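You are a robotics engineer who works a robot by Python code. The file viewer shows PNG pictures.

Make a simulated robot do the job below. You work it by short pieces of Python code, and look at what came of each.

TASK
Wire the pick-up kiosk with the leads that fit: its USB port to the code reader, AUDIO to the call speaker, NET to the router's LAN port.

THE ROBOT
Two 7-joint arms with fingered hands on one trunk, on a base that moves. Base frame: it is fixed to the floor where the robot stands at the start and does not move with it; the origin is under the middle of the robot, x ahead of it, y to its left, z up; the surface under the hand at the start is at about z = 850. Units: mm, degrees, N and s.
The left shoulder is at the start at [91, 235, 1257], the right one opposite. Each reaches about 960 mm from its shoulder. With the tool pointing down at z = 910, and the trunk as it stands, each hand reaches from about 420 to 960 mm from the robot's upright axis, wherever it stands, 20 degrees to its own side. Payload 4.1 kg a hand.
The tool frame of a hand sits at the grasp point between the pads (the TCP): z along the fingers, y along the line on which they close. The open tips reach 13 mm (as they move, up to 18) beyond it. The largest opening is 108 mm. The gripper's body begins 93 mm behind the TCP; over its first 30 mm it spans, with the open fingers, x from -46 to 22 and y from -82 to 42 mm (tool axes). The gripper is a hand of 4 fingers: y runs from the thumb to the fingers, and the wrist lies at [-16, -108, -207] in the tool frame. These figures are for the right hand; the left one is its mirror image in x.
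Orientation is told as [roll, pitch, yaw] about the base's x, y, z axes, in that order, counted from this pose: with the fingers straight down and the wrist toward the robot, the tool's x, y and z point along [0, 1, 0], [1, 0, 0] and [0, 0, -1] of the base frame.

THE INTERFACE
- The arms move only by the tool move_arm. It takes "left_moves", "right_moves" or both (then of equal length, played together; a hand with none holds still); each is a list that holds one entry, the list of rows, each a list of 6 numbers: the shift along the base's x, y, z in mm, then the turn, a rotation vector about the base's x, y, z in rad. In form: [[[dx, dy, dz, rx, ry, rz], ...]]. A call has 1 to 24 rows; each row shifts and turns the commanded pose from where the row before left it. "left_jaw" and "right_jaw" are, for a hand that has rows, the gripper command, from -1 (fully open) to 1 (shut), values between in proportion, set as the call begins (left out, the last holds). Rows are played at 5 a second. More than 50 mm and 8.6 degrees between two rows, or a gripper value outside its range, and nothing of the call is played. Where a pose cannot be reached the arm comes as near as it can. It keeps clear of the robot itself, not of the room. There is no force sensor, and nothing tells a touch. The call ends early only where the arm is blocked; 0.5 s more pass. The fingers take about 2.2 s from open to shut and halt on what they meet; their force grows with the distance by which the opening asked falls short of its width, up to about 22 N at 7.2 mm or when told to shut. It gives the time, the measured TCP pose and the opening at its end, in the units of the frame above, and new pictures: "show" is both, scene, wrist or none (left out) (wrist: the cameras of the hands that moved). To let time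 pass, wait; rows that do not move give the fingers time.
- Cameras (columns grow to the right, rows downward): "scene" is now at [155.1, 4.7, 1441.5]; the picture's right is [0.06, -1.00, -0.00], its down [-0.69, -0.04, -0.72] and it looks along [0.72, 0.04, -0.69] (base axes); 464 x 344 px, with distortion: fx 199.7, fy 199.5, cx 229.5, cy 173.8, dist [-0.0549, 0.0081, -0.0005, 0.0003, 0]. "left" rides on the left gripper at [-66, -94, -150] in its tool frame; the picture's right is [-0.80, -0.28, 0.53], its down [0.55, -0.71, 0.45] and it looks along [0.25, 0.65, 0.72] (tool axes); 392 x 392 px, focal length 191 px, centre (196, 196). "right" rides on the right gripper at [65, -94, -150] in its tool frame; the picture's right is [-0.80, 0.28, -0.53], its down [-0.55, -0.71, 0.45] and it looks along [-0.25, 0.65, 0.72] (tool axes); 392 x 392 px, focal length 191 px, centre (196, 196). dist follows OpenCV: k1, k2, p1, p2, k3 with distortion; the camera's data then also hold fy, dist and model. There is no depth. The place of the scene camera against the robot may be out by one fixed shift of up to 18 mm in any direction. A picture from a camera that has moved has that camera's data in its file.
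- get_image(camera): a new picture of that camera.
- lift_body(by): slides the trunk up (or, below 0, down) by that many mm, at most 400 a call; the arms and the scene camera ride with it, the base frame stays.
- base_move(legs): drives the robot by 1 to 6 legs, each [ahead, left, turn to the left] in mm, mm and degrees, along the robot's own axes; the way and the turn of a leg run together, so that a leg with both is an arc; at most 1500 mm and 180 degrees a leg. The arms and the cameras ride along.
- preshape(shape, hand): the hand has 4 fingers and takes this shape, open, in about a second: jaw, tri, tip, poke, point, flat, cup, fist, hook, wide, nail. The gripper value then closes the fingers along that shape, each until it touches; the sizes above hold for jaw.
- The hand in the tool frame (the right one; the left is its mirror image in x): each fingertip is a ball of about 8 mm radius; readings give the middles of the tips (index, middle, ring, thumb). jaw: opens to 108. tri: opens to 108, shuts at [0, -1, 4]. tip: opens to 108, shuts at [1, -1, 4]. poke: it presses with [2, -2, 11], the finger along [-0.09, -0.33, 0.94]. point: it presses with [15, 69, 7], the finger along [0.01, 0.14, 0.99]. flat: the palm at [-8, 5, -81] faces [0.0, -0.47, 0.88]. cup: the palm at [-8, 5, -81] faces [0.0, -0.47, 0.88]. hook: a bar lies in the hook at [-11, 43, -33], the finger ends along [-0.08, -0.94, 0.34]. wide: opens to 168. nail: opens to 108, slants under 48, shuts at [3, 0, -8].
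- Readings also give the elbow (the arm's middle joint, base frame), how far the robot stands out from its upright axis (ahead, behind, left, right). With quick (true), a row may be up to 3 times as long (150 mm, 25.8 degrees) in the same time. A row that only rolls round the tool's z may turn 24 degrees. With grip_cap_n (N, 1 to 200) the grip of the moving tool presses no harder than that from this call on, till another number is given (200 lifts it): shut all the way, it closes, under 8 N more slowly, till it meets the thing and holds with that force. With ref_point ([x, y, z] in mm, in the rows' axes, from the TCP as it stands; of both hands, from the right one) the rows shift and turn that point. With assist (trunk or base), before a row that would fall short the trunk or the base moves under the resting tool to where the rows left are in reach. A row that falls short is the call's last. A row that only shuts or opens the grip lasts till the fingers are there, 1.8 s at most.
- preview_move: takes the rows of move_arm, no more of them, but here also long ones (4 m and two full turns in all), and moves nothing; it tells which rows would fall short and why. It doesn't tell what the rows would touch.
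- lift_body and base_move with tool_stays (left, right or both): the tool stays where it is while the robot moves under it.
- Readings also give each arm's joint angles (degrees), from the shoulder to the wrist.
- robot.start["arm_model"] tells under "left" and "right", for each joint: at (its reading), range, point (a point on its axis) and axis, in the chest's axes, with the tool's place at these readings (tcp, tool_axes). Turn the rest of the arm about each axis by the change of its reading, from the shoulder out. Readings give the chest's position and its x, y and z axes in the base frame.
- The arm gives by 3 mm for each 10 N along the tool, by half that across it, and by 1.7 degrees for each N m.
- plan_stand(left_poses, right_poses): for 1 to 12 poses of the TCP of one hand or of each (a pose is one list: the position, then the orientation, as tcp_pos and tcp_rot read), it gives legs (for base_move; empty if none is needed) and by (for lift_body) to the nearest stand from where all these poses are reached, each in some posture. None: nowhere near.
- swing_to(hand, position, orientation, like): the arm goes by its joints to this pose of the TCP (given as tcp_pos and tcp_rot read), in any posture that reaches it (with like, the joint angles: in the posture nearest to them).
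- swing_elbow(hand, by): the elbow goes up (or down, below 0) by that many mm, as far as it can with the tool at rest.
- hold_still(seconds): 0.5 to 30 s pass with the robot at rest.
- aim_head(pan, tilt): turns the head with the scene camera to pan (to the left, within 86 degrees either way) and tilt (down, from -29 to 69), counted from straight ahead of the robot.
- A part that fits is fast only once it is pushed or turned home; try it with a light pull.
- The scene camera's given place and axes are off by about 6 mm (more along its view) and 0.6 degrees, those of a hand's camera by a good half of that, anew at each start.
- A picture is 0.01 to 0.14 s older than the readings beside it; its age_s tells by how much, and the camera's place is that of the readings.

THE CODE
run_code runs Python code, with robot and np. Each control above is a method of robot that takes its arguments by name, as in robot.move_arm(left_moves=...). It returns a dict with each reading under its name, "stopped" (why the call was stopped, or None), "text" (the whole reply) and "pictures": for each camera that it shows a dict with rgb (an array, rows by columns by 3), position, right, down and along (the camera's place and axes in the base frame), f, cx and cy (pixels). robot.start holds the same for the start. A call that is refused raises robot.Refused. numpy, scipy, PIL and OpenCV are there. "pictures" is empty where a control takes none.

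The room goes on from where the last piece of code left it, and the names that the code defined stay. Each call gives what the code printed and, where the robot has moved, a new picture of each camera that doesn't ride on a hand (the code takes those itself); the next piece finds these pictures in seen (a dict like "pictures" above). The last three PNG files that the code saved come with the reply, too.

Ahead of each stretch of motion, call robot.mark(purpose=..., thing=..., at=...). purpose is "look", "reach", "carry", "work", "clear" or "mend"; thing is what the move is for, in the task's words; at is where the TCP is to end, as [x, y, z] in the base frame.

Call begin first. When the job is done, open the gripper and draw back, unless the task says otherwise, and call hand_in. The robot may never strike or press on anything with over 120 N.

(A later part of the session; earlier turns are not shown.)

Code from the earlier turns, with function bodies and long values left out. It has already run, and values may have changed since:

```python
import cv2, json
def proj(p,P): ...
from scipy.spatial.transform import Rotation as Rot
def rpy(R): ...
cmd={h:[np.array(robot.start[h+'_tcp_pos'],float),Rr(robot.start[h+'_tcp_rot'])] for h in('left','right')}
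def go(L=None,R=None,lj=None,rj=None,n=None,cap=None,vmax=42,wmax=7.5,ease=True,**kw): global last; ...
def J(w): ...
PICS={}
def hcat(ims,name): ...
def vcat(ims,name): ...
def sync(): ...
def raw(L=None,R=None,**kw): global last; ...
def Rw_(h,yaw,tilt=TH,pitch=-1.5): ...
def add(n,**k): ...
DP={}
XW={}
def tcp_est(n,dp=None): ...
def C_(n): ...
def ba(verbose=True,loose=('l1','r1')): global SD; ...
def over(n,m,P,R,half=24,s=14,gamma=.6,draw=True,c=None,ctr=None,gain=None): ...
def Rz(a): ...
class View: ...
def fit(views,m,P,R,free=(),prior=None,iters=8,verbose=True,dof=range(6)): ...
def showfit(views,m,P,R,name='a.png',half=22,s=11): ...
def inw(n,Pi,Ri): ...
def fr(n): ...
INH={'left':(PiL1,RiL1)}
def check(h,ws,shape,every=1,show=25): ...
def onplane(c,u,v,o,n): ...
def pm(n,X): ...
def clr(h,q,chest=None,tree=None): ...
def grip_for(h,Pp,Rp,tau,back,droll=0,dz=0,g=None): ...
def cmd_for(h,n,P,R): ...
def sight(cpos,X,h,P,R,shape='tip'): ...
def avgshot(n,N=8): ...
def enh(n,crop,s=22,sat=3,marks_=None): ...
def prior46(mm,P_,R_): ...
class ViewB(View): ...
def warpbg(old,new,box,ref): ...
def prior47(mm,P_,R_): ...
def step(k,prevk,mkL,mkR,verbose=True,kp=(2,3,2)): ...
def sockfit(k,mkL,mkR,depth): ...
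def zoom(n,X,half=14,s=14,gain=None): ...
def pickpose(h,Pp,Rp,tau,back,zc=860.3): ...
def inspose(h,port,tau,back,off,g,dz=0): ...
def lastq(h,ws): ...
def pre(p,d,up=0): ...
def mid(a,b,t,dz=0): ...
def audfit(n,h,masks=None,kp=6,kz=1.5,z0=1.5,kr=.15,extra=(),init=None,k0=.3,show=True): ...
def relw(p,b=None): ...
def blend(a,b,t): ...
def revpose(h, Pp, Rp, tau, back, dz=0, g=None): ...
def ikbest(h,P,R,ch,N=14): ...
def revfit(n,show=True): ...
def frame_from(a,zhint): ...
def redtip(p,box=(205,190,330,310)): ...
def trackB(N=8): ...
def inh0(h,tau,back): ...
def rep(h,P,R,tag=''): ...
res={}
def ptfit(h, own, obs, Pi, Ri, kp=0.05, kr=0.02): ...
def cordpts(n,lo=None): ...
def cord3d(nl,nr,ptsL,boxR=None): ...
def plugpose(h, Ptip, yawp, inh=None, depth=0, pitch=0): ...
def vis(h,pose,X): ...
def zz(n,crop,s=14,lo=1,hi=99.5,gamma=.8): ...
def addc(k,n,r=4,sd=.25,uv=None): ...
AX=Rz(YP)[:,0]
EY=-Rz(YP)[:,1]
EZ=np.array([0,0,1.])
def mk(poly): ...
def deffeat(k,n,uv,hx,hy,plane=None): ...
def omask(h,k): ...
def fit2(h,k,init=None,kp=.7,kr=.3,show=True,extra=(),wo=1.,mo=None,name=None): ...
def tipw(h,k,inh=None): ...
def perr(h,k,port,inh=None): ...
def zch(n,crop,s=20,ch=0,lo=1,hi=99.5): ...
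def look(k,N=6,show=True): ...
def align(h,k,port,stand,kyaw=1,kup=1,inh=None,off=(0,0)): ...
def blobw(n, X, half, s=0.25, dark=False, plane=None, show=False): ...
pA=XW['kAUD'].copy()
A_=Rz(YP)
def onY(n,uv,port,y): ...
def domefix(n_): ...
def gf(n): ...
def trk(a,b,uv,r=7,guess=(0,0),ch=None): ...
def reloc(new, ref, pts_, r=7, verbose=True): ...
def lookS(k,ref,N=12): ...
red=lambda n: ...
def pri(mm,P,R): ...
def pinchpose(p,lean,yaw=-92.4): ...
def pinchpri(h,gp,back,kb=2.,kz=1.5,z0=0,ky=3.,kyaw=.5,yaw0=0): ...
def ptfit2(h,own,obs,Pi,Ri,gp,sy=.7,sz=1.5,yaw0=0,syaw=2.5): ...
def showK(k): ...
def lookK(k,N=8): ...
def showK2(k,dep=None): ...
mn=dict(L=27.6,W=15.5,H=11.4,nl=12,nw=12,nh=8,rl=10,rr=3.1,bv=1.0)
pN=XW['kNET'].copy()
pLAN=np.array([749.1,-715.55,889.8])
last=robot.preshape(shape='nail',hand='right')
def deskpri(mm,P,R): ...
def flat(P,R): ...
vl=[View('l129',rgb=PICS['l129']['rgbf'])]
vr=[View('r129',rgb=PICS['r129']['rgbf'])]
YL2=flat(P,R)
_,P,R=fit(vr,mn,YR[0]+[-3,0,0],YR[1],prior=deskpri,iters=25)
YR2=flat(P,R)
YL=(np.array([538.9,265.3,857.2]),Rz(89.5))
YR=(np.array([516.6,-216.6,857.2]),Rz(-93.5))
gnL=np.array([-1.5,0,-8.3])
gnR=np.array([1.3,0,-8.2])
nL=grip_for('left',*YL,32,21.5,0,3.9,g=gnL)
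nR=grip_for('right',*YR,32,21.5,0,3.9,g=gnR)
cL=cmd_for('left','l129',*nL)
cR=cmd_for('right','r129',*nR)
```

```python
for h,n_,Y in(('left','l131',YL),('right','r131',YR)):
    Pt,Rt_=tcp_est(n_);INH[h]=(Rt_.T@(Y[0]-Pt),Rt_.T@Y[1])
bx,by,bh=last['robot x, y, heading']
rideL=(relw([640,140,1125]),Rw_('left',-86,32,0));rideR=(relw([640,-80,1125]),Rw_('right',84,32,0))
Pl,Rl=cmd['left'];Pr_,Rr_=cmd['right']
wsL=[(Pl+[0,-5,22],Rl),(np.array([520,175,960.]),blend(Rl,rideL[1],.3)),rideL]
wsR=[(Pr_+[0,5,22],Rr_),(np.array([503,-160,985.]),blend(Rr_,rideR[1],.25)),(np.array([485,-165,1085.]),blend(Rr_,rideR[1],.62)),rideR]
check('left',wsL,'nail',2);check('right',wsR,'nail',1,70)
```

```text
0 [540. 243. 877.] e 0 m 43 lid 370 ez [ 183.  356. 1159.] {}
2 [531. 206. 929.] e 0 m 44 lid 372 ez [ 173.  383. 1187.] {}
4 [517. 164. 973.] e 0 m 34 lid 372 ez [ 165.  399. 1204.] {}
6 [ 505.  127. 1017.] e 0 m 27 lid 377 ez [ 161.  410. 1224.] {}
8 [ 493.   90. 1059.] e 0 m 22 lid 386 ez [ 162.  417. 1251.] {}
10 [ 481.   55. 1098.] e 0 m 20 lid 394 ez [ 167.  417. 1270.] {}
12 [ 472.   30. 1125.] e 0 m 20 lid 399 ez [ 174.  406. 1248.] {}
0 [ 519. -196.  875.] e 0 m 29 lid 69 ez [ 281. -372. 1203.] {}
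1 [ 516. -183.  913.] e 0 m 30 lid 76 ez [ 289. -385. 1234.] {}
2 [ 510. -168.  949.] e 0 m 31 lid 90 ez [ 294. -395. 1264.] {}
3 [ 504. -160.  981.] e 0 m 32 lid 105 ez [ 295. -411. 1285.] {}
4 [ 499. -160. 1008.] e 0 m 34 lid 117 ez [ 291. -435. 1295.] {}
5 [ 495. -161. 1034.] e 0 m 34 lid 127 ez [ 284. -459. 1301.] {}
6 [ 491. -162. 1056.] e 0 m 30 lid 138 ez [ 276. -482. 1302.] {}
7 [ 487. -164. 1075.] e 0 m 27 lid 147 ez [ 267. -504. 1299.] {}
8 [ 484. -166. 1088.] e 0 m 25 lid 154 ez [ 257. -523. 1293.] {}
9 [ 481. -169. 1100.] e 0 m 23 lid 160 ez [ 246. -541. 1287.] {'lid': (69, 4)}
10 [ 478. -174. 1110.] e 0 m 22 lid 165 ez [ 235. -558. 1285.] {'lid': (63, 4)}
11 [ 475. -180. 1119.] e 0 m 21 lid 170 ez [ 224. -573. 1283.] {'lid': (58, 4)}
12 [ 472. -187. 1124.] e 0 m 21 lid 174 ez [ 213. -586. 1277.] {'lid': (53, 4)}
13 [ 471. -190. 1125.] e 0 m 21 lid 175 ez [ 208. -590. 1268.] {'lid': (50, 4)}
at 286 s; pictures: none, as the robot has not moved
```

```python
robot.mark(purpose='carry',thing='network lead',at=rideL[0].round().tolist())
go(L=wsL,R=wsR,vmax=32,wmax=6.5)
print(last['left_fingertips'],last['right_fingertips'],last['left_elbow'],last['right_elbow'])
look('132',6)
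vcat([hcat([zz('l132',(135,95,185,145),12,gamma=.7),zz('r132',(205,95,255,145),12,gamma=.7)],None),hcat([over('r132',mn,*inw('r132',*INH['right']),25,12),over('l132',mn,*inw('l132',*INH['left']),25,12)],None)],'b.png');None
```

```text
left n 16 pos [ 469.3   32.8 1124.2] rot [31.8, -0.2, -86.0] err [-3.   3.2 -0.8] [-0.2  0.2 -0. ] w 12.3
right n 16 pos [ 469.  -188.9 1127.7] rot [-32.2, -0.3, 83.9] err [-2.2  1.4  2.7] [ 0.3 -0.2 -0.1] w 11.1
[[-2.0, 14.4, -8.0], [9.6, -1.8, -63.1], [27.2, -4.0, -70.8], [-0.7, -14.0, -8.9]] [[1.2, 11.9, -7.9], [-9.6, -3.6, -63.7], [-27.0, -4.2, -71.5], [0.5, -13.7, -8.4]] [170.8, 414.1, 1374.8] [215.6, -570.2, 1442.6]
['kLabU', 'kLabA', 'kLabN', 'po1', 'po5', 'po8', 'po11', 'po14', 'po15', 'po21', 'po26', 'po27', 'po34', 'po35', 'po38', 'po39', 'scrT3', 'spkU', 'spkB', 'spkA', 'spkNp', 'spkN', 'spkIO']
l132 23 dp [-0.3 -0.1  1.1] rms 0.8 tcp-cmd [-2.9  1.9 -0. ]
['rLab', 'po21', 'po26', 'po28', 'po39', 'po40', 'winNLp', 'winNRp', 'winFLp', 'winFRp', 'spkU']
r132 11 dp [ 0.6 -0.7  0.2] rms 0.75 tcp-cmd [-1.9  0.4  2.3]
at 291 s; pictures: scene, a.png, b.png
```

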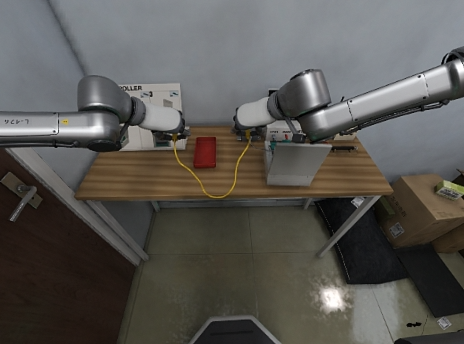

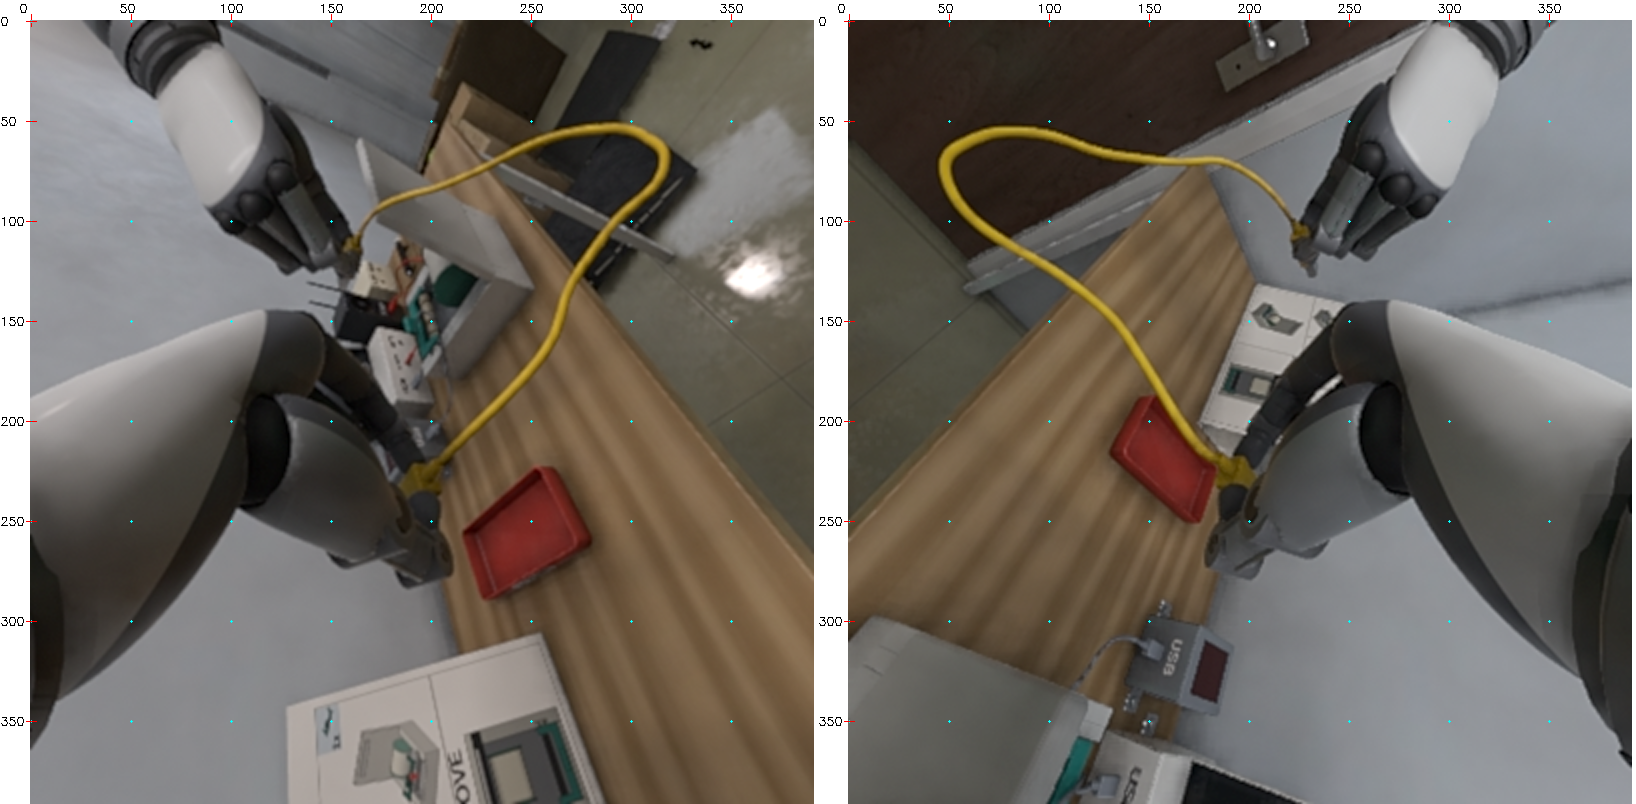

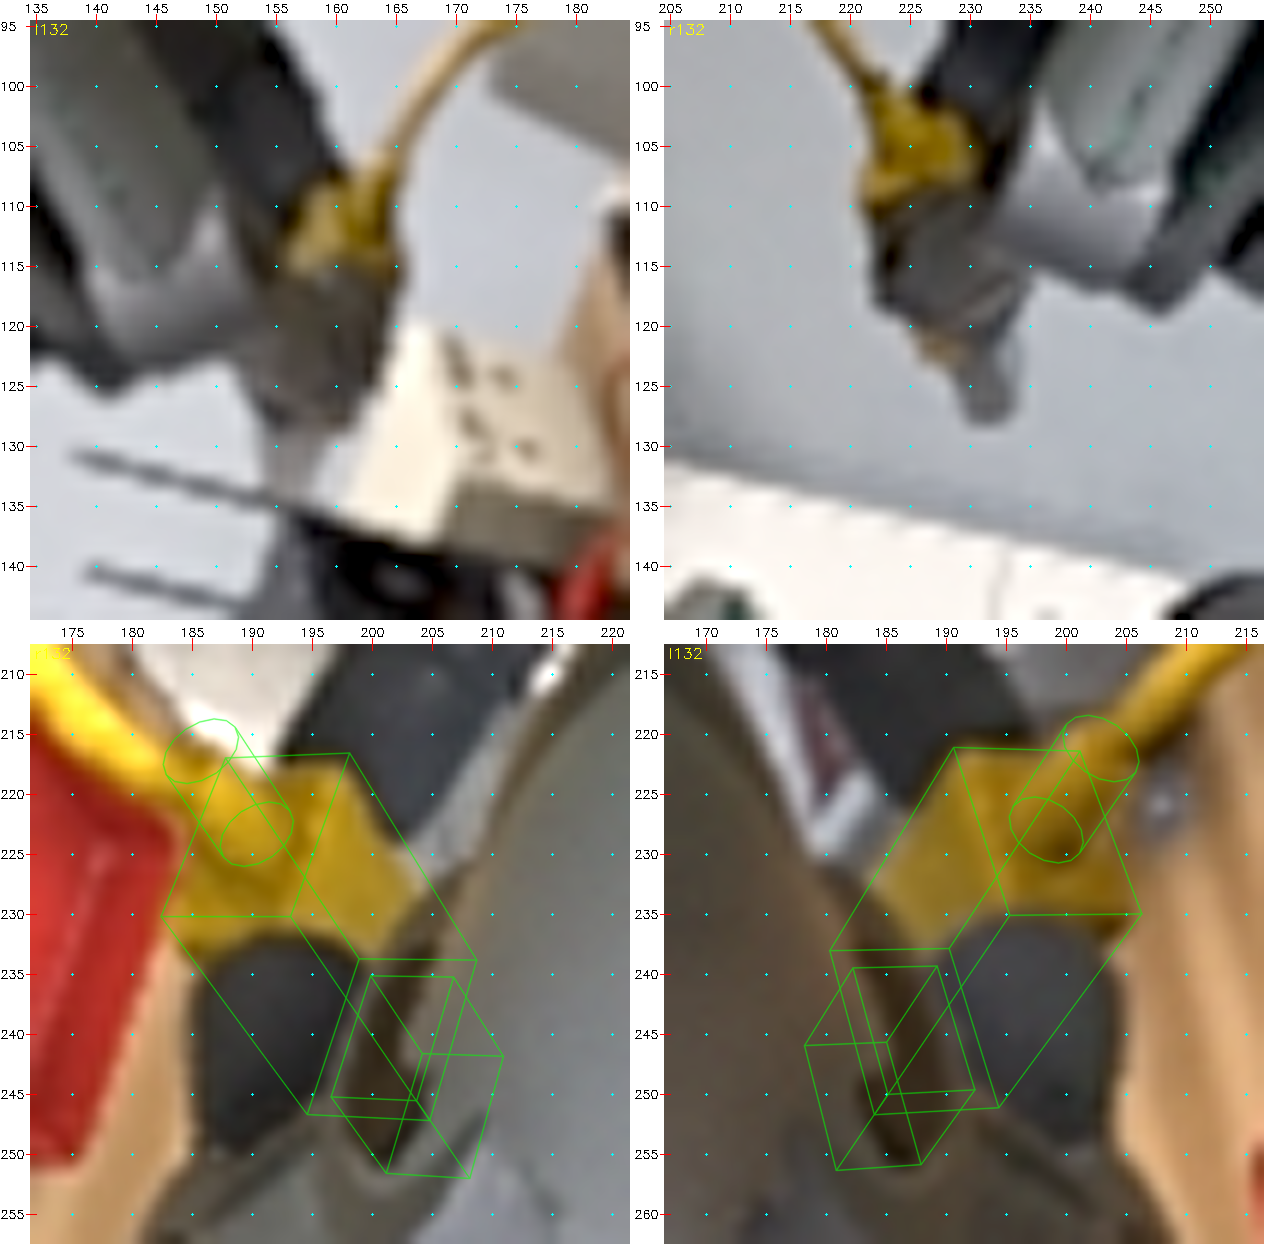

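```python
def cordpts(n,lo=None):
    im=PICS[n]['rgb'].astype(int);r,g,b=im[...,0],im[...,1],im[...,2]
    return np.argwhere((g>2.6*b)&(g>.7*r)&(r>70))[:,::-1]
for r_ in cord3d('l132','r132',[(232,192),(260,160),(275,123),(300,92),(316,68),(290,53),(250,62),(210,80)]):print(r_)
```

```text
[[509.0, -77.0, 1003.0]]
[[386.0, 11.0, 1098.0], [432.0, -71.0, 1006.0]]
[[365.0, -22.0, 1078.0], [382.0, -87.0, 1011.0]]
[[338.0, -46.0, 1051.0], [341.0, -97.0, 999.0]]
[[316.0, -67.0, 1032.0], [314.0, -94.0, 1005.0]]
[[316.0, -91.0, 1051.0], [315.0, -115.0, 1032.0]]
[[339.0, -90.0, 1089.0], [342.0, -141.0, 1058.0]]
[[366.0, -76.0, 1128.0], [381.0, -153.0, 1092.0]]
at 291 s; pictures: none, as the robot has not moved
```

```python
robot.mark(purpose='carry',thing='network lead',at=[772,-275,1125])
last=robot.base_move(legs=[[235,0,0.3],[65,-303,0]]);sync();bx,by,bh=last['robot x, y, heading'];print(last['stopped'],bx,by,bh,cmd['left'][0],cmd['right'][0],last['left_elbow'],last['left_width'],last['right_width'])
look('133',6)
def plugposeN(h,port,depth,inh=None,d=(0,0,0)):
    Pi,Ri=inh or INH[h];R=A_@Ri.T;return port+A_@np.array(d,float)+AX*(depth-mn['nl'])-R@Pi,R
pl=plugposeN('left',pN,-14,d=(0,0,55));pr=plugposeN('right',pLAN,-14,d=(0,0,55));print(pl[0],rpy(pl[1]),pr[0],rpy(pr[1]))
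wsL=[(np.array([748,-430,1075.]),blend(cmd['left'][1],pl[1],.6)),(pl[0]+[8,2,45],pl[1]),pl]
wsR=[(np.array([735,-650,1075.]),blend(cmd['right'][1],pr[1],.6)),(pr[0]+[4,2,45],pr[1]),pr]
check('left',wsL,'nail');check('right',wsR,'nail',2)
```

```text
None 130.6 -414.4 -0.1 [ 767.9 -267.8 1125.1] [ 770.3 -488.4 1127.4] [467.5, 111.8, 1373.3] 12.2 9.6
['kLabU', 'kLabN', 'rLab', 'winNLp', 'winNRp', 'winFLp', 'winFRp', 'scrT2', 'scrT3', 'spkU', 'spkS', 'spkB', 'spkA', 'spkN', 'spkAU']
l133 15 dp [-1.1  0.2 -0.2] rms 0.99 tcp-cmd [-1.2  0.4 -0.9]
['kLabU', 'kLabA', 'kLabN', 'rLab', 'po1', 'po12', 'po15', 'po27', 'po34', 'po35', 'winNLp', 'winNRp', 'winFLp', 'winFRp', 'scrT0', 'scrT1', 'scrT2', 'scrT3', 'spkU', 'spkS', 'spkB', 'spkA', 'spkNp', 'spkN', 'spkIO', 'spkAU']
r133 26 dp [-0.2  0.5 -0.9] rms 0.86 tcp-cmd [-1.4  0.8 -1.1]
[ 716.9 -491.3  942.3] [ 31.8   0.  -92.4] [ 707.2 -714.1  942.6] [-32.    0.1  87.7]
0 [ 766. -294. 1124.] e 0 m 19 lid 165 ez [ 487.  101. 1330.] {}
1 [ 763. -338. 1116.] e 0 m 20 lid 146 ez [ 511.   74. 1294.] {}
2 [ 758. -377. 1103.] e 0 m 21 lid 129 ez [ 529.   45. 1261.] {}
3 [ 752. -411. 1087.] e 0 m 23 lid 115 ez [ 540.   17. 1234.] {}
4 [ 746. -440. 1068.] e 0 m 25 lid 98 ez [ 547.   -8. 1213.] {}
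5 [ 737. -468. 1037.] e 0 m 28 lid 72 ez [ 548.  -32. 1184.] {}
6 [ 728. -487.  999.] e 0 m 31 lid 43 ez [ 538.  -51. 1149.] {}
7 [ 720. -491.  961.] e 0 m 33 lid 21 ez [ 520.  -57. 1115.] {}
8 [ 717. -491.  942.] e 0 m 35 lid 14 ez [ 509.  -61. 1098.] {}
0 [ 766. -514. 1126.] e 0 m 19 lid 203 ez [ 499. -912. 1360.] {}
2 [ 749. -596. 1105.] e 0 m 16 lid 234 ez [ 433. -966. 1302.] {}
4 [ 732. -660. 1068.] e 0 m 17 lid 260 ez [ 374. -991. 1245.] {}
6 [ 713. -710. 1001.] e 0 m 21 lid 275 ez [ 320. -992. 1181.] {}
8 [ 707. -714.  943.] e 0 m 25 lid 266 ez [ 301. -973. 1130.] {}
at 295 s; pictures: scene, a.png
```

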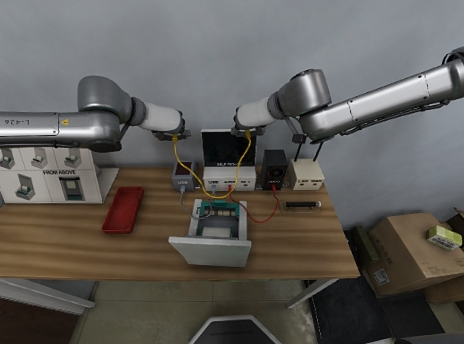

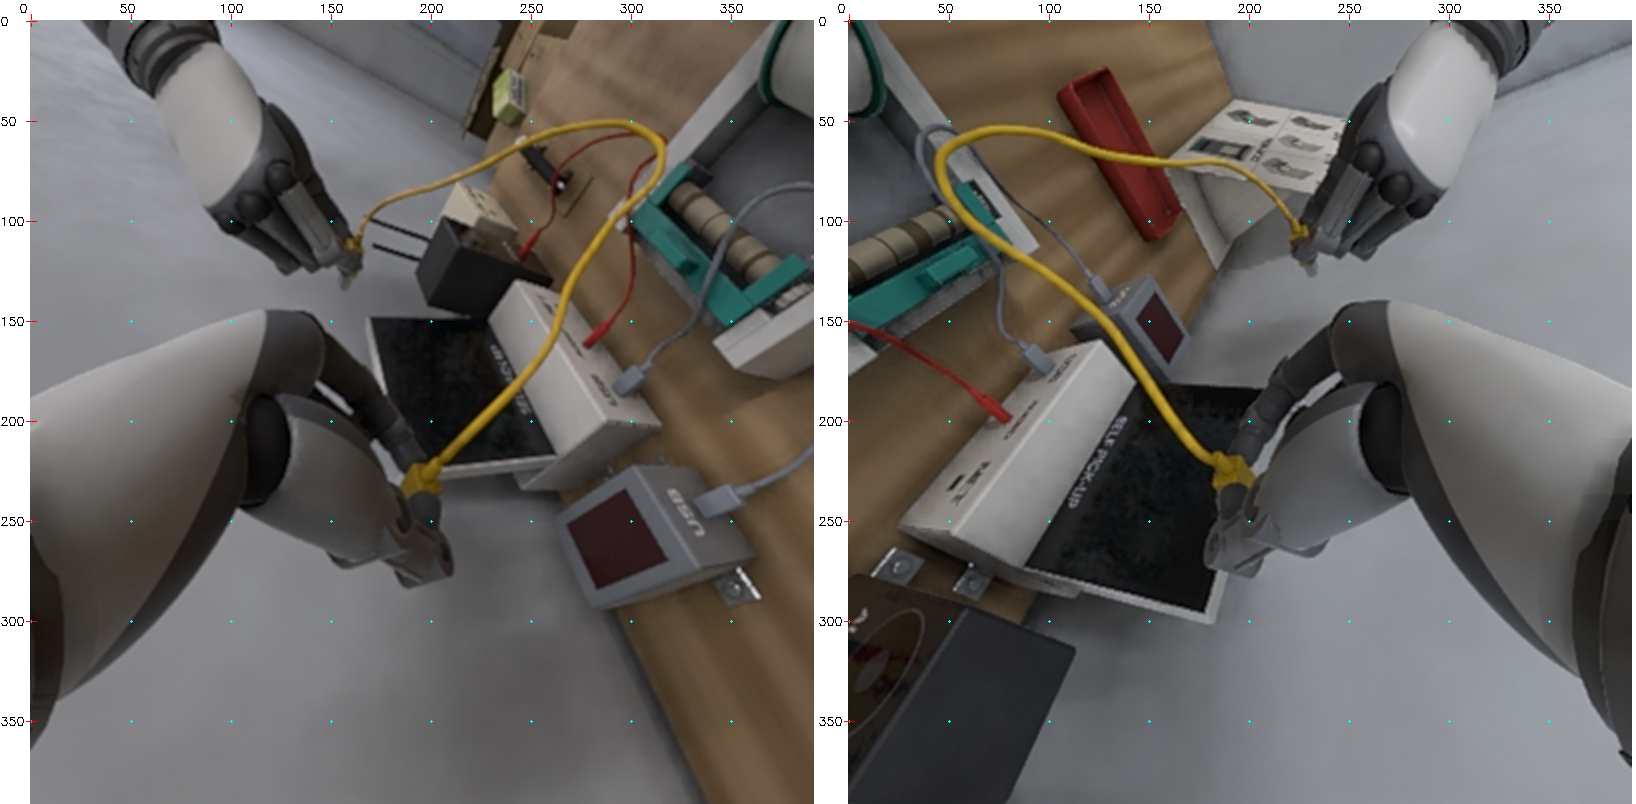

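```python
avgshot('l133',12);avgshot('r133',12)
vcat([hcat([over('l133',mn,*inw('r133',*INH['right']),22,14),over('r133',mn,*inw('l133',*INH['left']),22,14)],None),hcat([zz('r133',(175,207,219,251),14,gamma=.7),zz('l133',(173,210,217,254),14,gamma=.7)],None)],'a.png');None
```

```text
at 295 s; pictures: a.png
```

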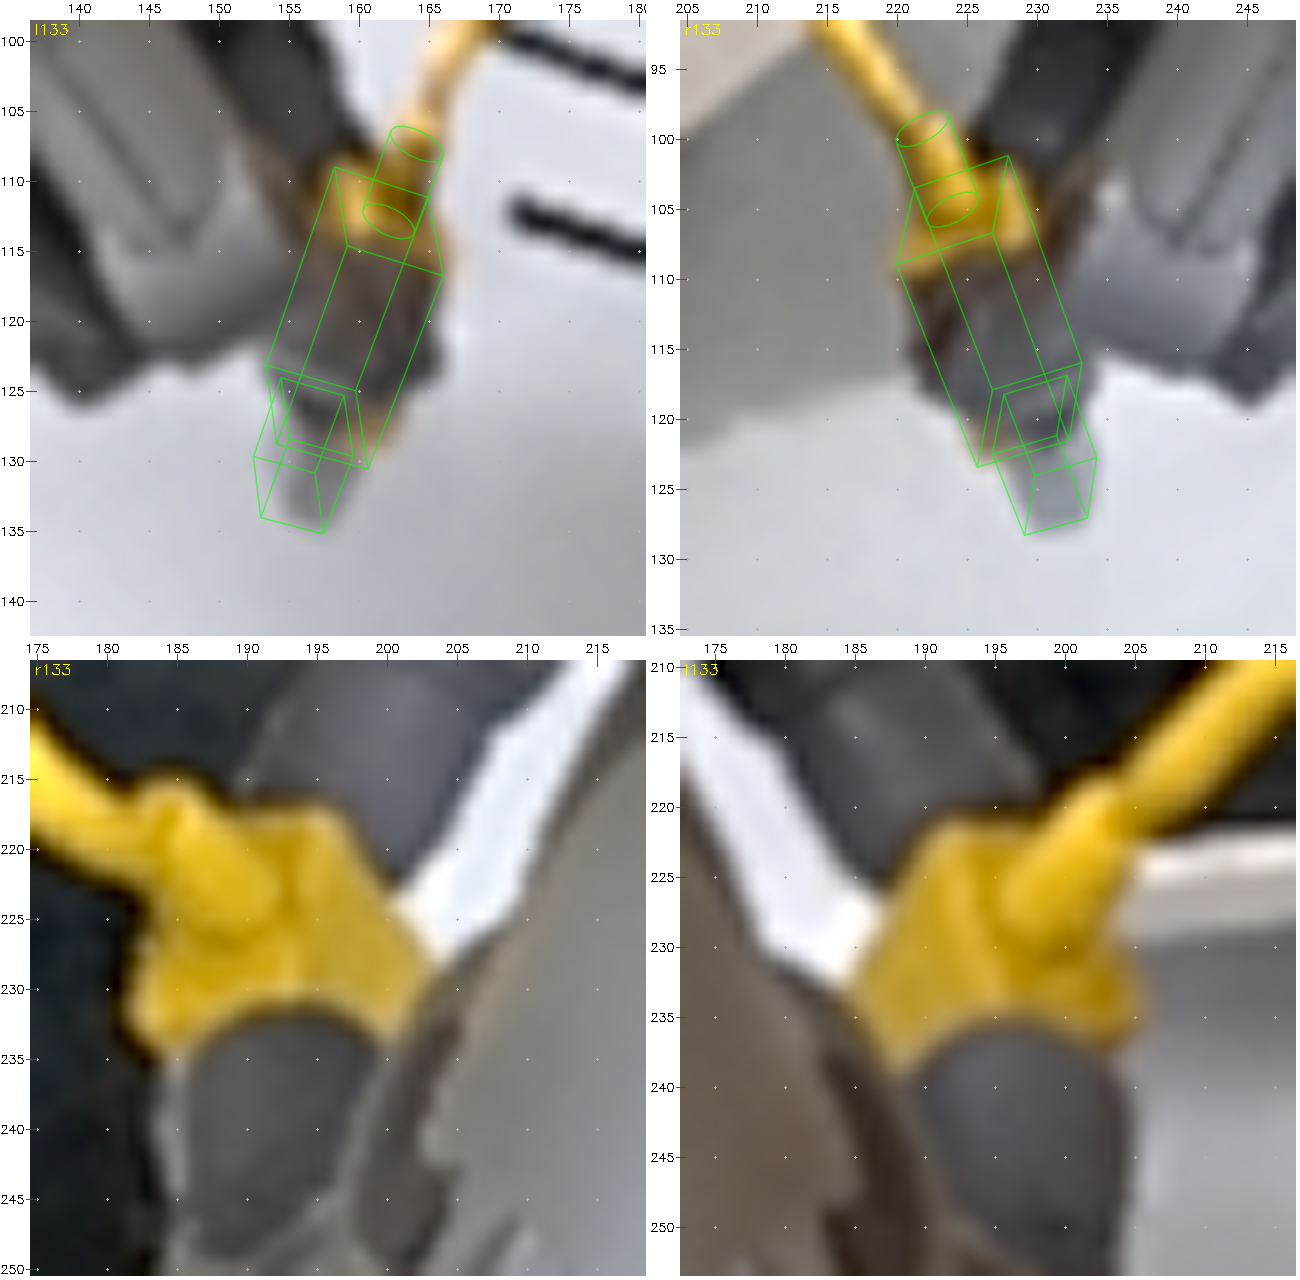

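```python
MKn={'left':[[(178,212),(197,212),(199,219.5),(191,220),(186.5,226.5),(184,224),(178,220)],[(172,228),(180,231),(184.5,233),(188.5,239.5),(191,236),(196,234.3),(201,235),(205,238),(207,262),(172,262)]],
     'right':[[(189,216.5),(193,207),(210,207),(203,222),(200.5,223.5),(196.5,216),(190,216.7)],[(204,229),(210,224),(220,224),(220,260),(183,260),(184,236),(188,232),(193,230.3),(198,231.5),(200.5,234)]]}
OMn={'left':('133',[[(225.5,100),(229,90),(250,90),(250,120),(235,117),(233.5,121.5),(229,122),(226.5,119.5),(224.5,120.5),(220,118.5),(220.5,110.5),(225,108.5),(229.5,108.5),(231,104),(229,101.5)]]),
     'right':('133',[[(160,107.5),(156,98),(138,98),(138,127),(152,123),(154,127.5),(159,128),(161,125.5),(165,126),(167,123),(165.5,116.5),(161,115),(157,115),(156,111),(157.5,108)]])}
def omaskN(h,k):
    k0,poly=OMn[h];o='r' if h=='left' else 'l';g=np.array([0,14,-8.])
    def at(k):
        P,R=tcp_est(h[0]+k);return proj(C_(o+k),P+R@g)[0]
    d=at(k)-at(k0);return [[tuple(np.array(p)+d) for p in q] for q in poly]
def repN(h,P,R,tag=''):
    P0_,R0_=INH0[h];print(tag,h,'vs grasp: front',(R0_.T@(P-P0_)).round(2).tolist(),'tip',(R0_.T@(P+R[:,0]*12-P0_-R0_[:,0]*12)).round(2).tolist(),'rpy',Rot.from_matrix(R0_.T@R).as_euler('xyz',degrees=True).round(1).tolist())
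INH0={h:INH[h] for h in INH}
def fitN(h,k,init=None,kp=.7,kr=.4,free=(),show=True,mo=(),mown=(),other=True,name=None,wo=1.,extra=()):
    own=h[0]+k;oth=('r' if h=='left' else 'l')+k;Pi,Ri=init or INH[h]
    vv=[View(own,MKn[h]+list(mown),fr(own),rgb=PICS[own]['rgbf'])]+([View(oth,omaskN(h,k)+list(mo),fr(own),rgb=PICS[oth]['rgbf'],w=wo)] if other else [])+list(extra)
    c0=np.array([-21,0,2.])
    def pri(mm,P,R): return np.r_[Ri.T@(P+R@c0-Pi-Ri@c0)*kp*2,Rot.from_matrix(Ri.T@R).as_rotvec()*57*kr*np.array([1,.5,1.5]),[(mm[f]-mn[f])*1. for f in free]]
    mm,P,R=fit(vv,mn,Pi,Ri,free=free,prior=pri,iters=20,verbose=bool(free));repN(h,P,R,k)
    if show:showfit(vv,mm,P,R,name=name or h[0]+'.png',half=22,s=11)
    return P,R
for h in('left','right'):
    fitN(h,'133',free=('nl','nh','nw'),show=False);res[h]=fitN(h,'133')
```

```text
it 19 P [14.55, 0.34, 5.59] rpy [-176.0, -30.7, 0.3] {'nl': np.float64(12.68), 'nh': np.float64(7.09), 'nw': np.float64(12.26)} sd [0.07, 0.07, 0.06, 0.14, 0.05, 0.06, 0.22, 0.25, 0.48]
133 left vs grasp: front [-0.34, -0.22, 0.37] tip [-0.34, -0.29, 0.62] rpy [4.2, -1.2, -0.3]
133 left vs grasp: front [-0.22, -0.4, 0.3] tip [-0.22, -0.49, 0.54] rpy [3.9, -1.1, -0.5]
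it 19 P [-13.48, 0.32, 6.13] rpy [178.9, -31.3, 175.0] {'nl': np.float64(11.33), 'nh': np.float64(6.88), 'nw': np.float64(12.83)} sd [0.06, 0.08, 0.06, 0.13, 0.05, 0.05, 0.25, 0.26, 0.72]
133 right vs grasp: front [-1.21, 0.01, -0.25] tip [-1.24, 0.92, -0.12] rpy [-3.9, -0.6, 4.4]
133 right vs grasp: front [-1.25, 0.02, -0.29] tip [-1.28, 0.95, -0.2] rpy [-4.8, -0.5, 4.5]
at 295 s; pictures: l.png, r.png
```

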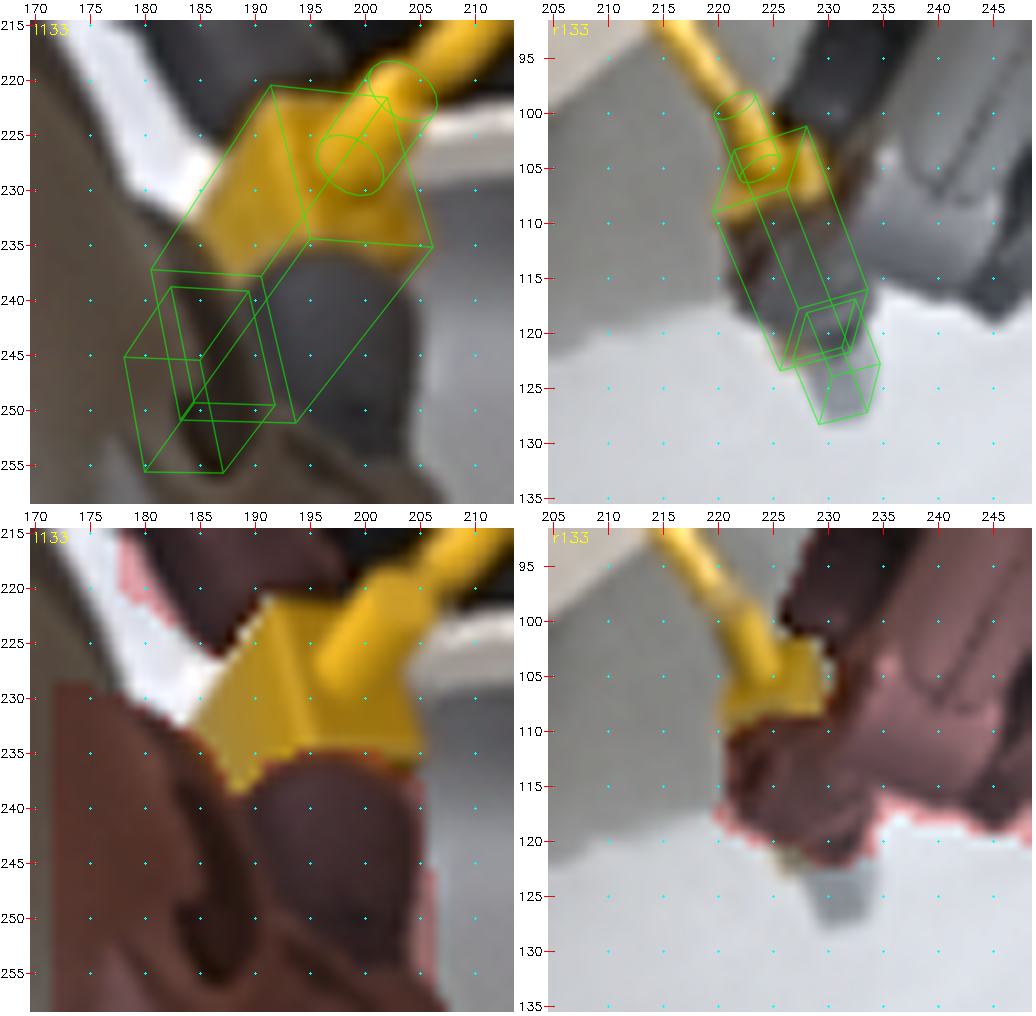

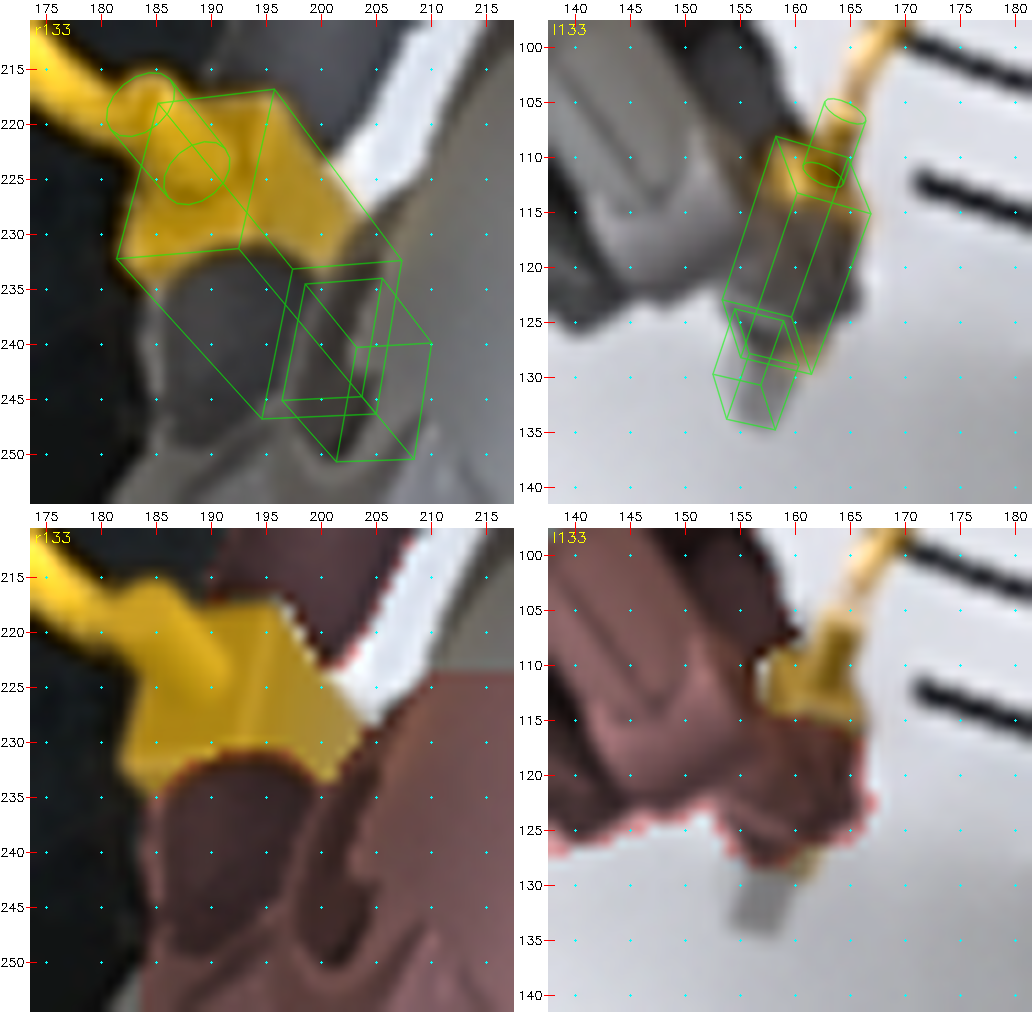

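```python
for k in('131','132','133'):
    for h in('left','right'):fitN(h,k,init=INH0[h],other=False,show=False,kr=.25)
cpL=(180,213,212,243);cpR=(178,210,210,240)
vcat([hcat([zz('l'+k,cpL,16,gamma=.7) for k in('131','132','133')],None),hcat([zz('r'+k,cpR,16,gamma=.7) for k in('131','132','133')],None)],'a.png');None
```

```text
131 left vs grasp: front [0.49, -1.05, -0.44] tip [0.49, -1.21, -0.3] rpy [-0.2, -0.6, -0.7]
131 right vs grasp: front [0.67, 1.37, -1.69] tip [0.62, 2.34, -2.23] rpy [1.3, 2.6, 4.6]
132 left vs grasp: front [-1.61, -3.1, -0.28] tip [-1.73, -4.7, -0.76] rpy [-1.6, 2.3, -7.6]
132 right vs grasp: front [-1.39, 1.58, -0.22] tip [-1.48, 3.04, -0.36] rpy [-4.0, 0.7, 7.0]
133 left vs grasp: front [0.76, -1.44, -0.92] tip [0.75, -1.63, -0.86] rpy [3.3, -0.3, -0.9]
133 right vs grasp: front [-0.37, 0.53, -0.52] tip [-0.4, 1.36, -0.18] rpy [-3.5, -1.6, 4.0]
at 295 s; pictures: a.png
```

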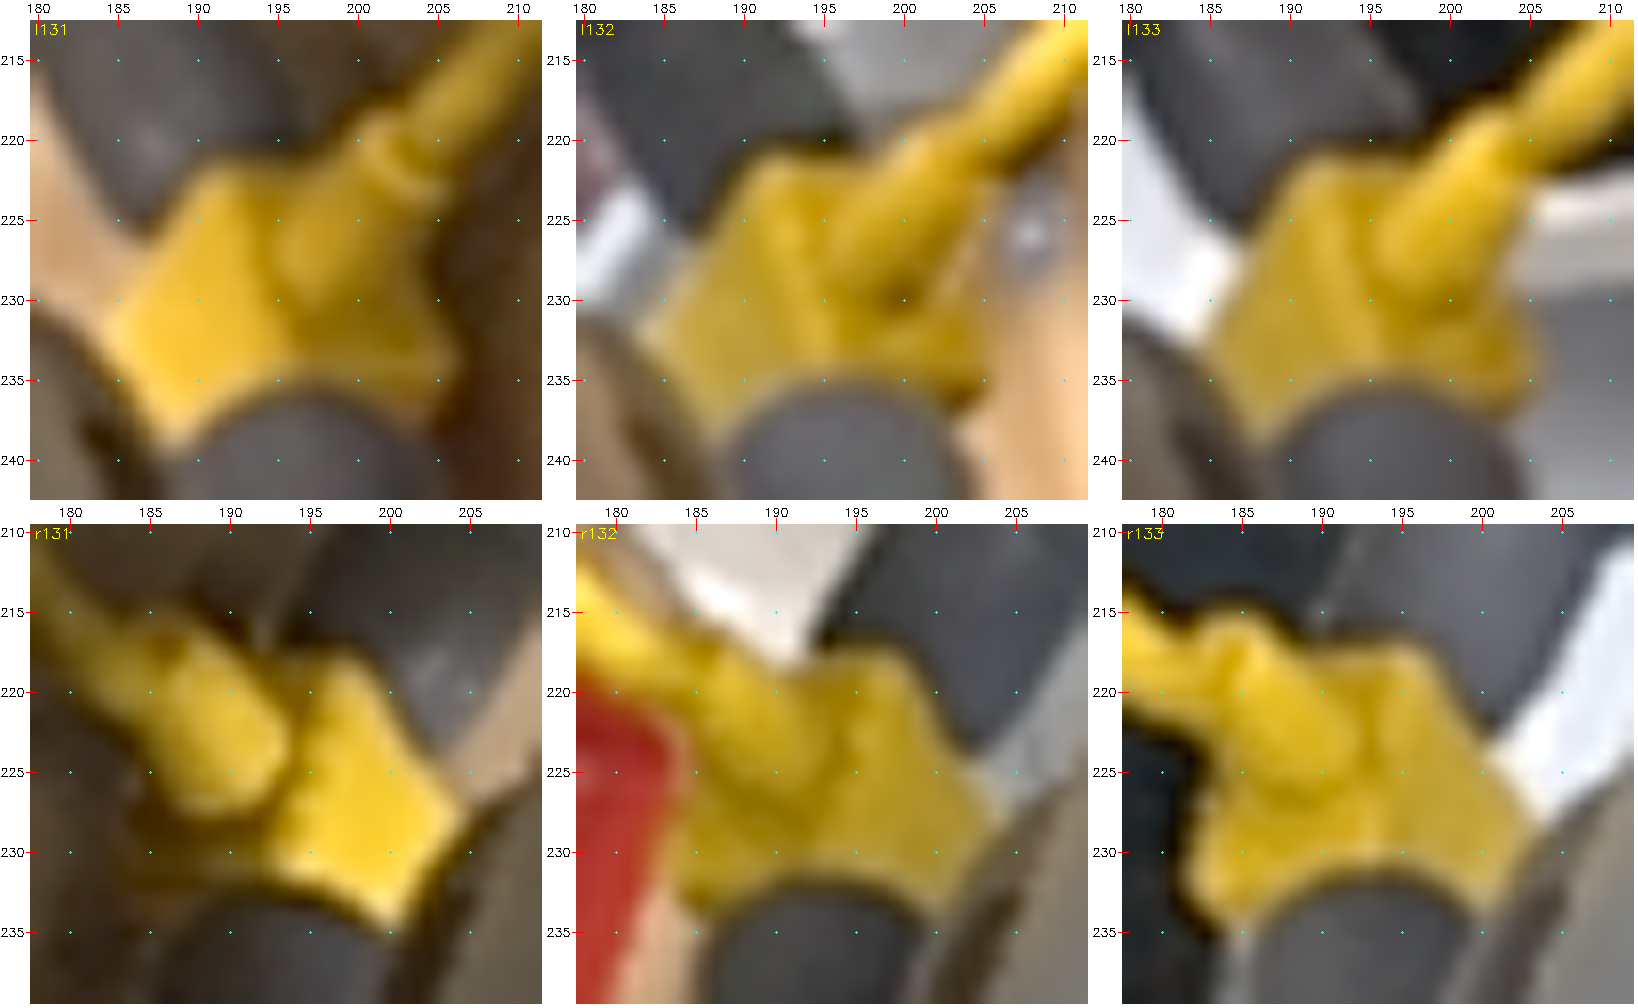

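```python
print(last['left_fingertips'],last['right_fingertips'],last['right_width'])
for h in('left','right'):
    P,R=res[h];print(h,((np.array(last[h+'_fingertips'])[[0,3]]-P)@R).round(1).tolist())
print('index in own view',trk('r132','r133',(198,212),6),'thumb',trk('r132','r133',(193,238),6))
```

```text
[[-2.0, 14.4, -8.0], [9.6, -1.8, -63.1], [27.2, -4.0, -70.8], [-0.7, -14.0, -8.9]] [[5.8, 13.5, -7.4], [-9.6, -3.6, -63.7], [-27.0, -4.2, -71.5], [1.2, -13.4, -8.8]] 9.6
left [[-21.2, -13.8, 4.3], [-20.7, 14.6, 3.8]]
right [[-22.4, 14.7, 2.7], [-21.3, -12.5, 4.1]]
index in own view (None, 0) thumb (array([ 0.1, -0.5]), 0.9302052855491638)
at 295 s; pictures: none, as the robot has not moved
```

```python
INH['left']=((res['left'][0]*2+INH0['left'][0])/3,blend(INH0['left'][1],res['left'][1],.66));INH['right']=res['right']
pl=plugposeN('left',pN,-5,d=(0,0,55));pr=plugposeN('right',pLAN,-8,d=(0,0,55));print(pl[0],rpy(pl[1]),pr[0],rpy(pr[1]))
wsL=[(np.array([752,-430,1070.]),blend(cmd['left'][1],pl[1],.6)),(pl[0]+[8,2,45],pl[1]),pl]
wsR=[(np.array([735,-650,1070.]),blend(cmd['right'][1],pr[1],.6)),(pr[0]+[4,2,45],pr[1]),pr]
robot.mark(purpose='carry',thing='network lead',at=pl[0].round().tolist())
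go(L=wsL,R=wsR,vmax=38)
print(last['left_elbow'],last['right_elbow'],clr('left',np.array(last['left_joint angles'])),last['left_fingertips'],last['right_fingertips'])
look('134',8)
```

```text
[ 726.  -491.6  942.2] [ 31.1  -2.6 -92.1] [ 714.5 -713.2  943.1] [-31.2  -4.6  83.2]
left n 10 pos [ 726.2 -490.3  941.4] rot [30.8, -2.7, -91.9] err [ 0.2  1.3 -0.8] [-0.1  0.3  0.2] w 11.3
right n 10 pos [ 712.8 -712.8  945.2] rot [-31.2, -4.6, 83.2] err [-1.7  0.4  2.1] [-0.  0. -0.] w 9.7
[547.5, -46.2, 1169.6] [370.8, -998.6, 1299.3] [163, 36, 39, 104, 151, 78] [[-2.9, 12.8, -6.6], [9.6, -1.8, -63.1], [27.2, -4.0, -70.8], [-0.7, -14.0, -8.9]] [[5.8, 13.5, -7.4], [-9.6, -3.6, -63.7], [-27.0, -4.2, -71.5], [1.2, -13.4, -8.8]]
['kLabA', 'scrT1', 'scrT2', 'spkA', 'rtL', 'spkIO', 'spkAU']
l134 7 dp [ 0.8 -0.2  0.4] rms 1.24 tcp-cmd [ 1.   0.7 -0.8]
['kLabN', 'scrT0', 'spkNp', 'spkN', 'spkIO']
r134 5 dp [ 0.2  0.1 -0. ] rms 1.19 tcp-cmd [-2.2  0.3  1.8]
at 299 s; pictures: scene, a.png
```

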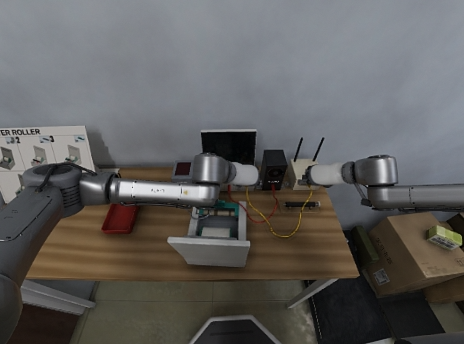

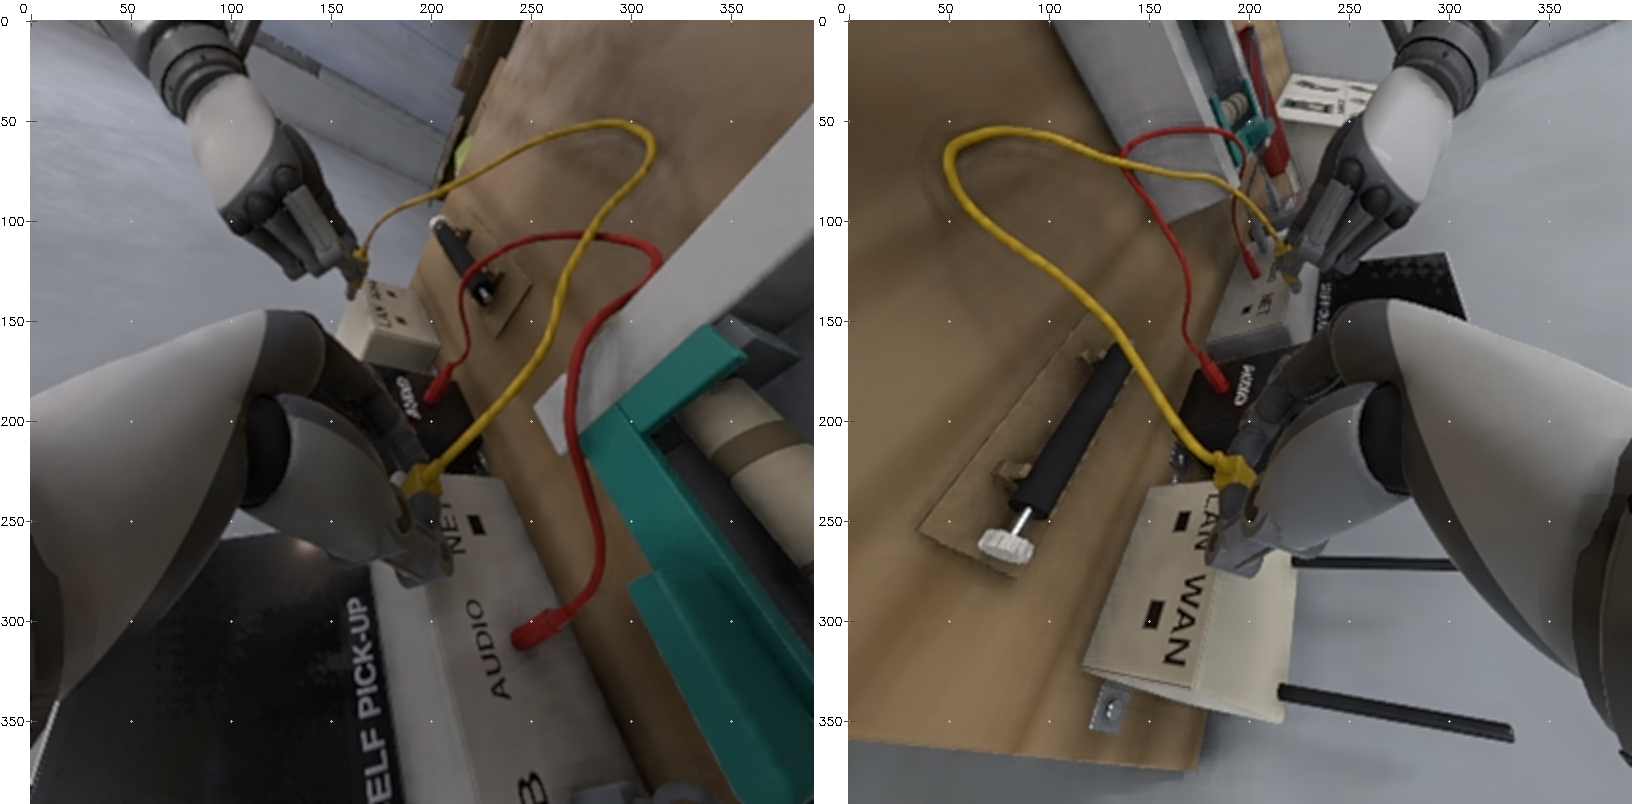

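```python
def rectc(n,X,hx=10,hy=7.5,s=.2):
    # centre, size and tilt of a dark rectangle on the face plane
    c=C_(n);A,B=np.meshgrid(np.arange(-hx,hx+1e-6,s),np.arange(-hy,hy+1e-6,s))
    uv=proj(c,X+A.reshape(-1,1)*EY+B.reshape(-1,1)*EZ).astype(np.float32);im=cv2.remap(gf(n),uv[:,0].reshape(A.shape),uv[:,1].reshape(A.shape),cv2.INTER_CUBIC)
    bg=np.median(np.r_[im[0],im[-1],im[:,0],im[:,-1]]);fg=np.percentile(im,8);w=np.clip(((bg-im)/(bg-fg)-.2)/.6,0,1);a,b=(w*A).sum()/w.sum(),(w*B).sum()/w.sum()
    cv=np.cov(np.c_[A.ravel(),B.ravel()].T,aweights=w.ravel()+1e-9)
    return proj(c,X+a*EY+b*EZ)[0],np.round([a,b],2),np.sqrt(12*np.diag(cv)).round(1),np.degrees(.5*np.arctan2(2*cv[0,1],cv[0,0]-cv[1,1])).round(1)
XW['rtWAN']=onplane(C_('r134'),152.3,296.5,pA,AX);print(XW['rtWAN'])
for k,n_,sd in(('kNET','l134',.2),('kNET','r134',.25),('rtLAN','r134',.2),('rtLAN','l134',.3),('rtWAN','r134',.2),('rtWAN','l134',.3)):
    o=rectc(n_,XW[k] if k!='rtLAN' else pLAN);print(k,n_,o);add(k,**{n_:(*o[0],sd)})
_=ba()
for k in('kAUD','kNET','spRing','rtLAN','rtWAN'):print(k,XW[k].round(2).tolist(),SD[k].round(2).tolist())
for n_ in('l134','r134'):print(n_,DP[n_][:3],tcp_est(n_)[0]-PICS[n_]['cmd'][0])
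for h in('left','right'):res[h]=fitN(h,'134')
```

```text
[ 746.9 -765.9  889.3]
kNET l134 (array([222.6, 251.9]), array([-0.1,  0.3]), array([13. ,  9.1]), np.float64(0.2))
kNET r134 (array([198.8, 144.5]), array([-1.6,  0.1]), array([12.1,  9.1]), np.float64(-3.6))
rtLAN r134 (array([166.6, 250.3]), array([-1.4, -0.2]), array([13.2,  9.2]), np.float64(-0.6))
rtLAN l134 (array([185.1, 149.8]), array([-1.3,  0.4]), array([11.8,  9.6]), np.float64(1.4))
rtWAN r134 (array([152.5, 296.7]), array([0.1, 0.3]), array([13.4,  9.2]), np.float64(-0.1))
rtWAN l134 (array([180.2, 136.6]), array([-0. ,  0.9]), array([11.9,  9.4]), np.float64(-5.3))
cost 1029.2 dof 2138
left [-0.54, 1.26, 1.97] [-0.11, 0.08, 0.02] sd [0.29, 0.24, 0.43] [0.04, 0.04, 0.04]
right [-3.19, 0.44, 0.75] [0.24, 0.4, -0.16] sd [0.32, 0.26, 0.42] [0.03, 0.04, 0.03]
kAUD [760.86, -431.24, 890.12] [0.23, 0.25, 0.42]
kNET [758.31, -493.35, 889.87] [0.22, 0.24, 0.42]
spRing [753.78, -601.17, 889.99] [0.41, 0.35, 0.57]
rtLAN [748.62, -715.56, 890.06] [0.57, 0.4, 0.61]
rtWAN [746.54, -767.2, 889.87] [0.75, 0.52, 0.73]
l134 [0.2 0.1 0.6] [ 0.4  1.  -0.7]
r134 [-0.  -0.7  0. ] [-2.4 -0.6  1.9]
134 left vs grasp: front [0.15, -1.1, -0.13] tip [0.14, -1.55, 0.04] rpy [6.8, -0.8, -2.2]
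134 right vs grasp: front [-1.16, 2.13, -1.06] tip [-1.27, 3.71, -1.21] rpy [-4.5, 0.7, 7.5]
at 299 s; pictures: l.png, r.png
```

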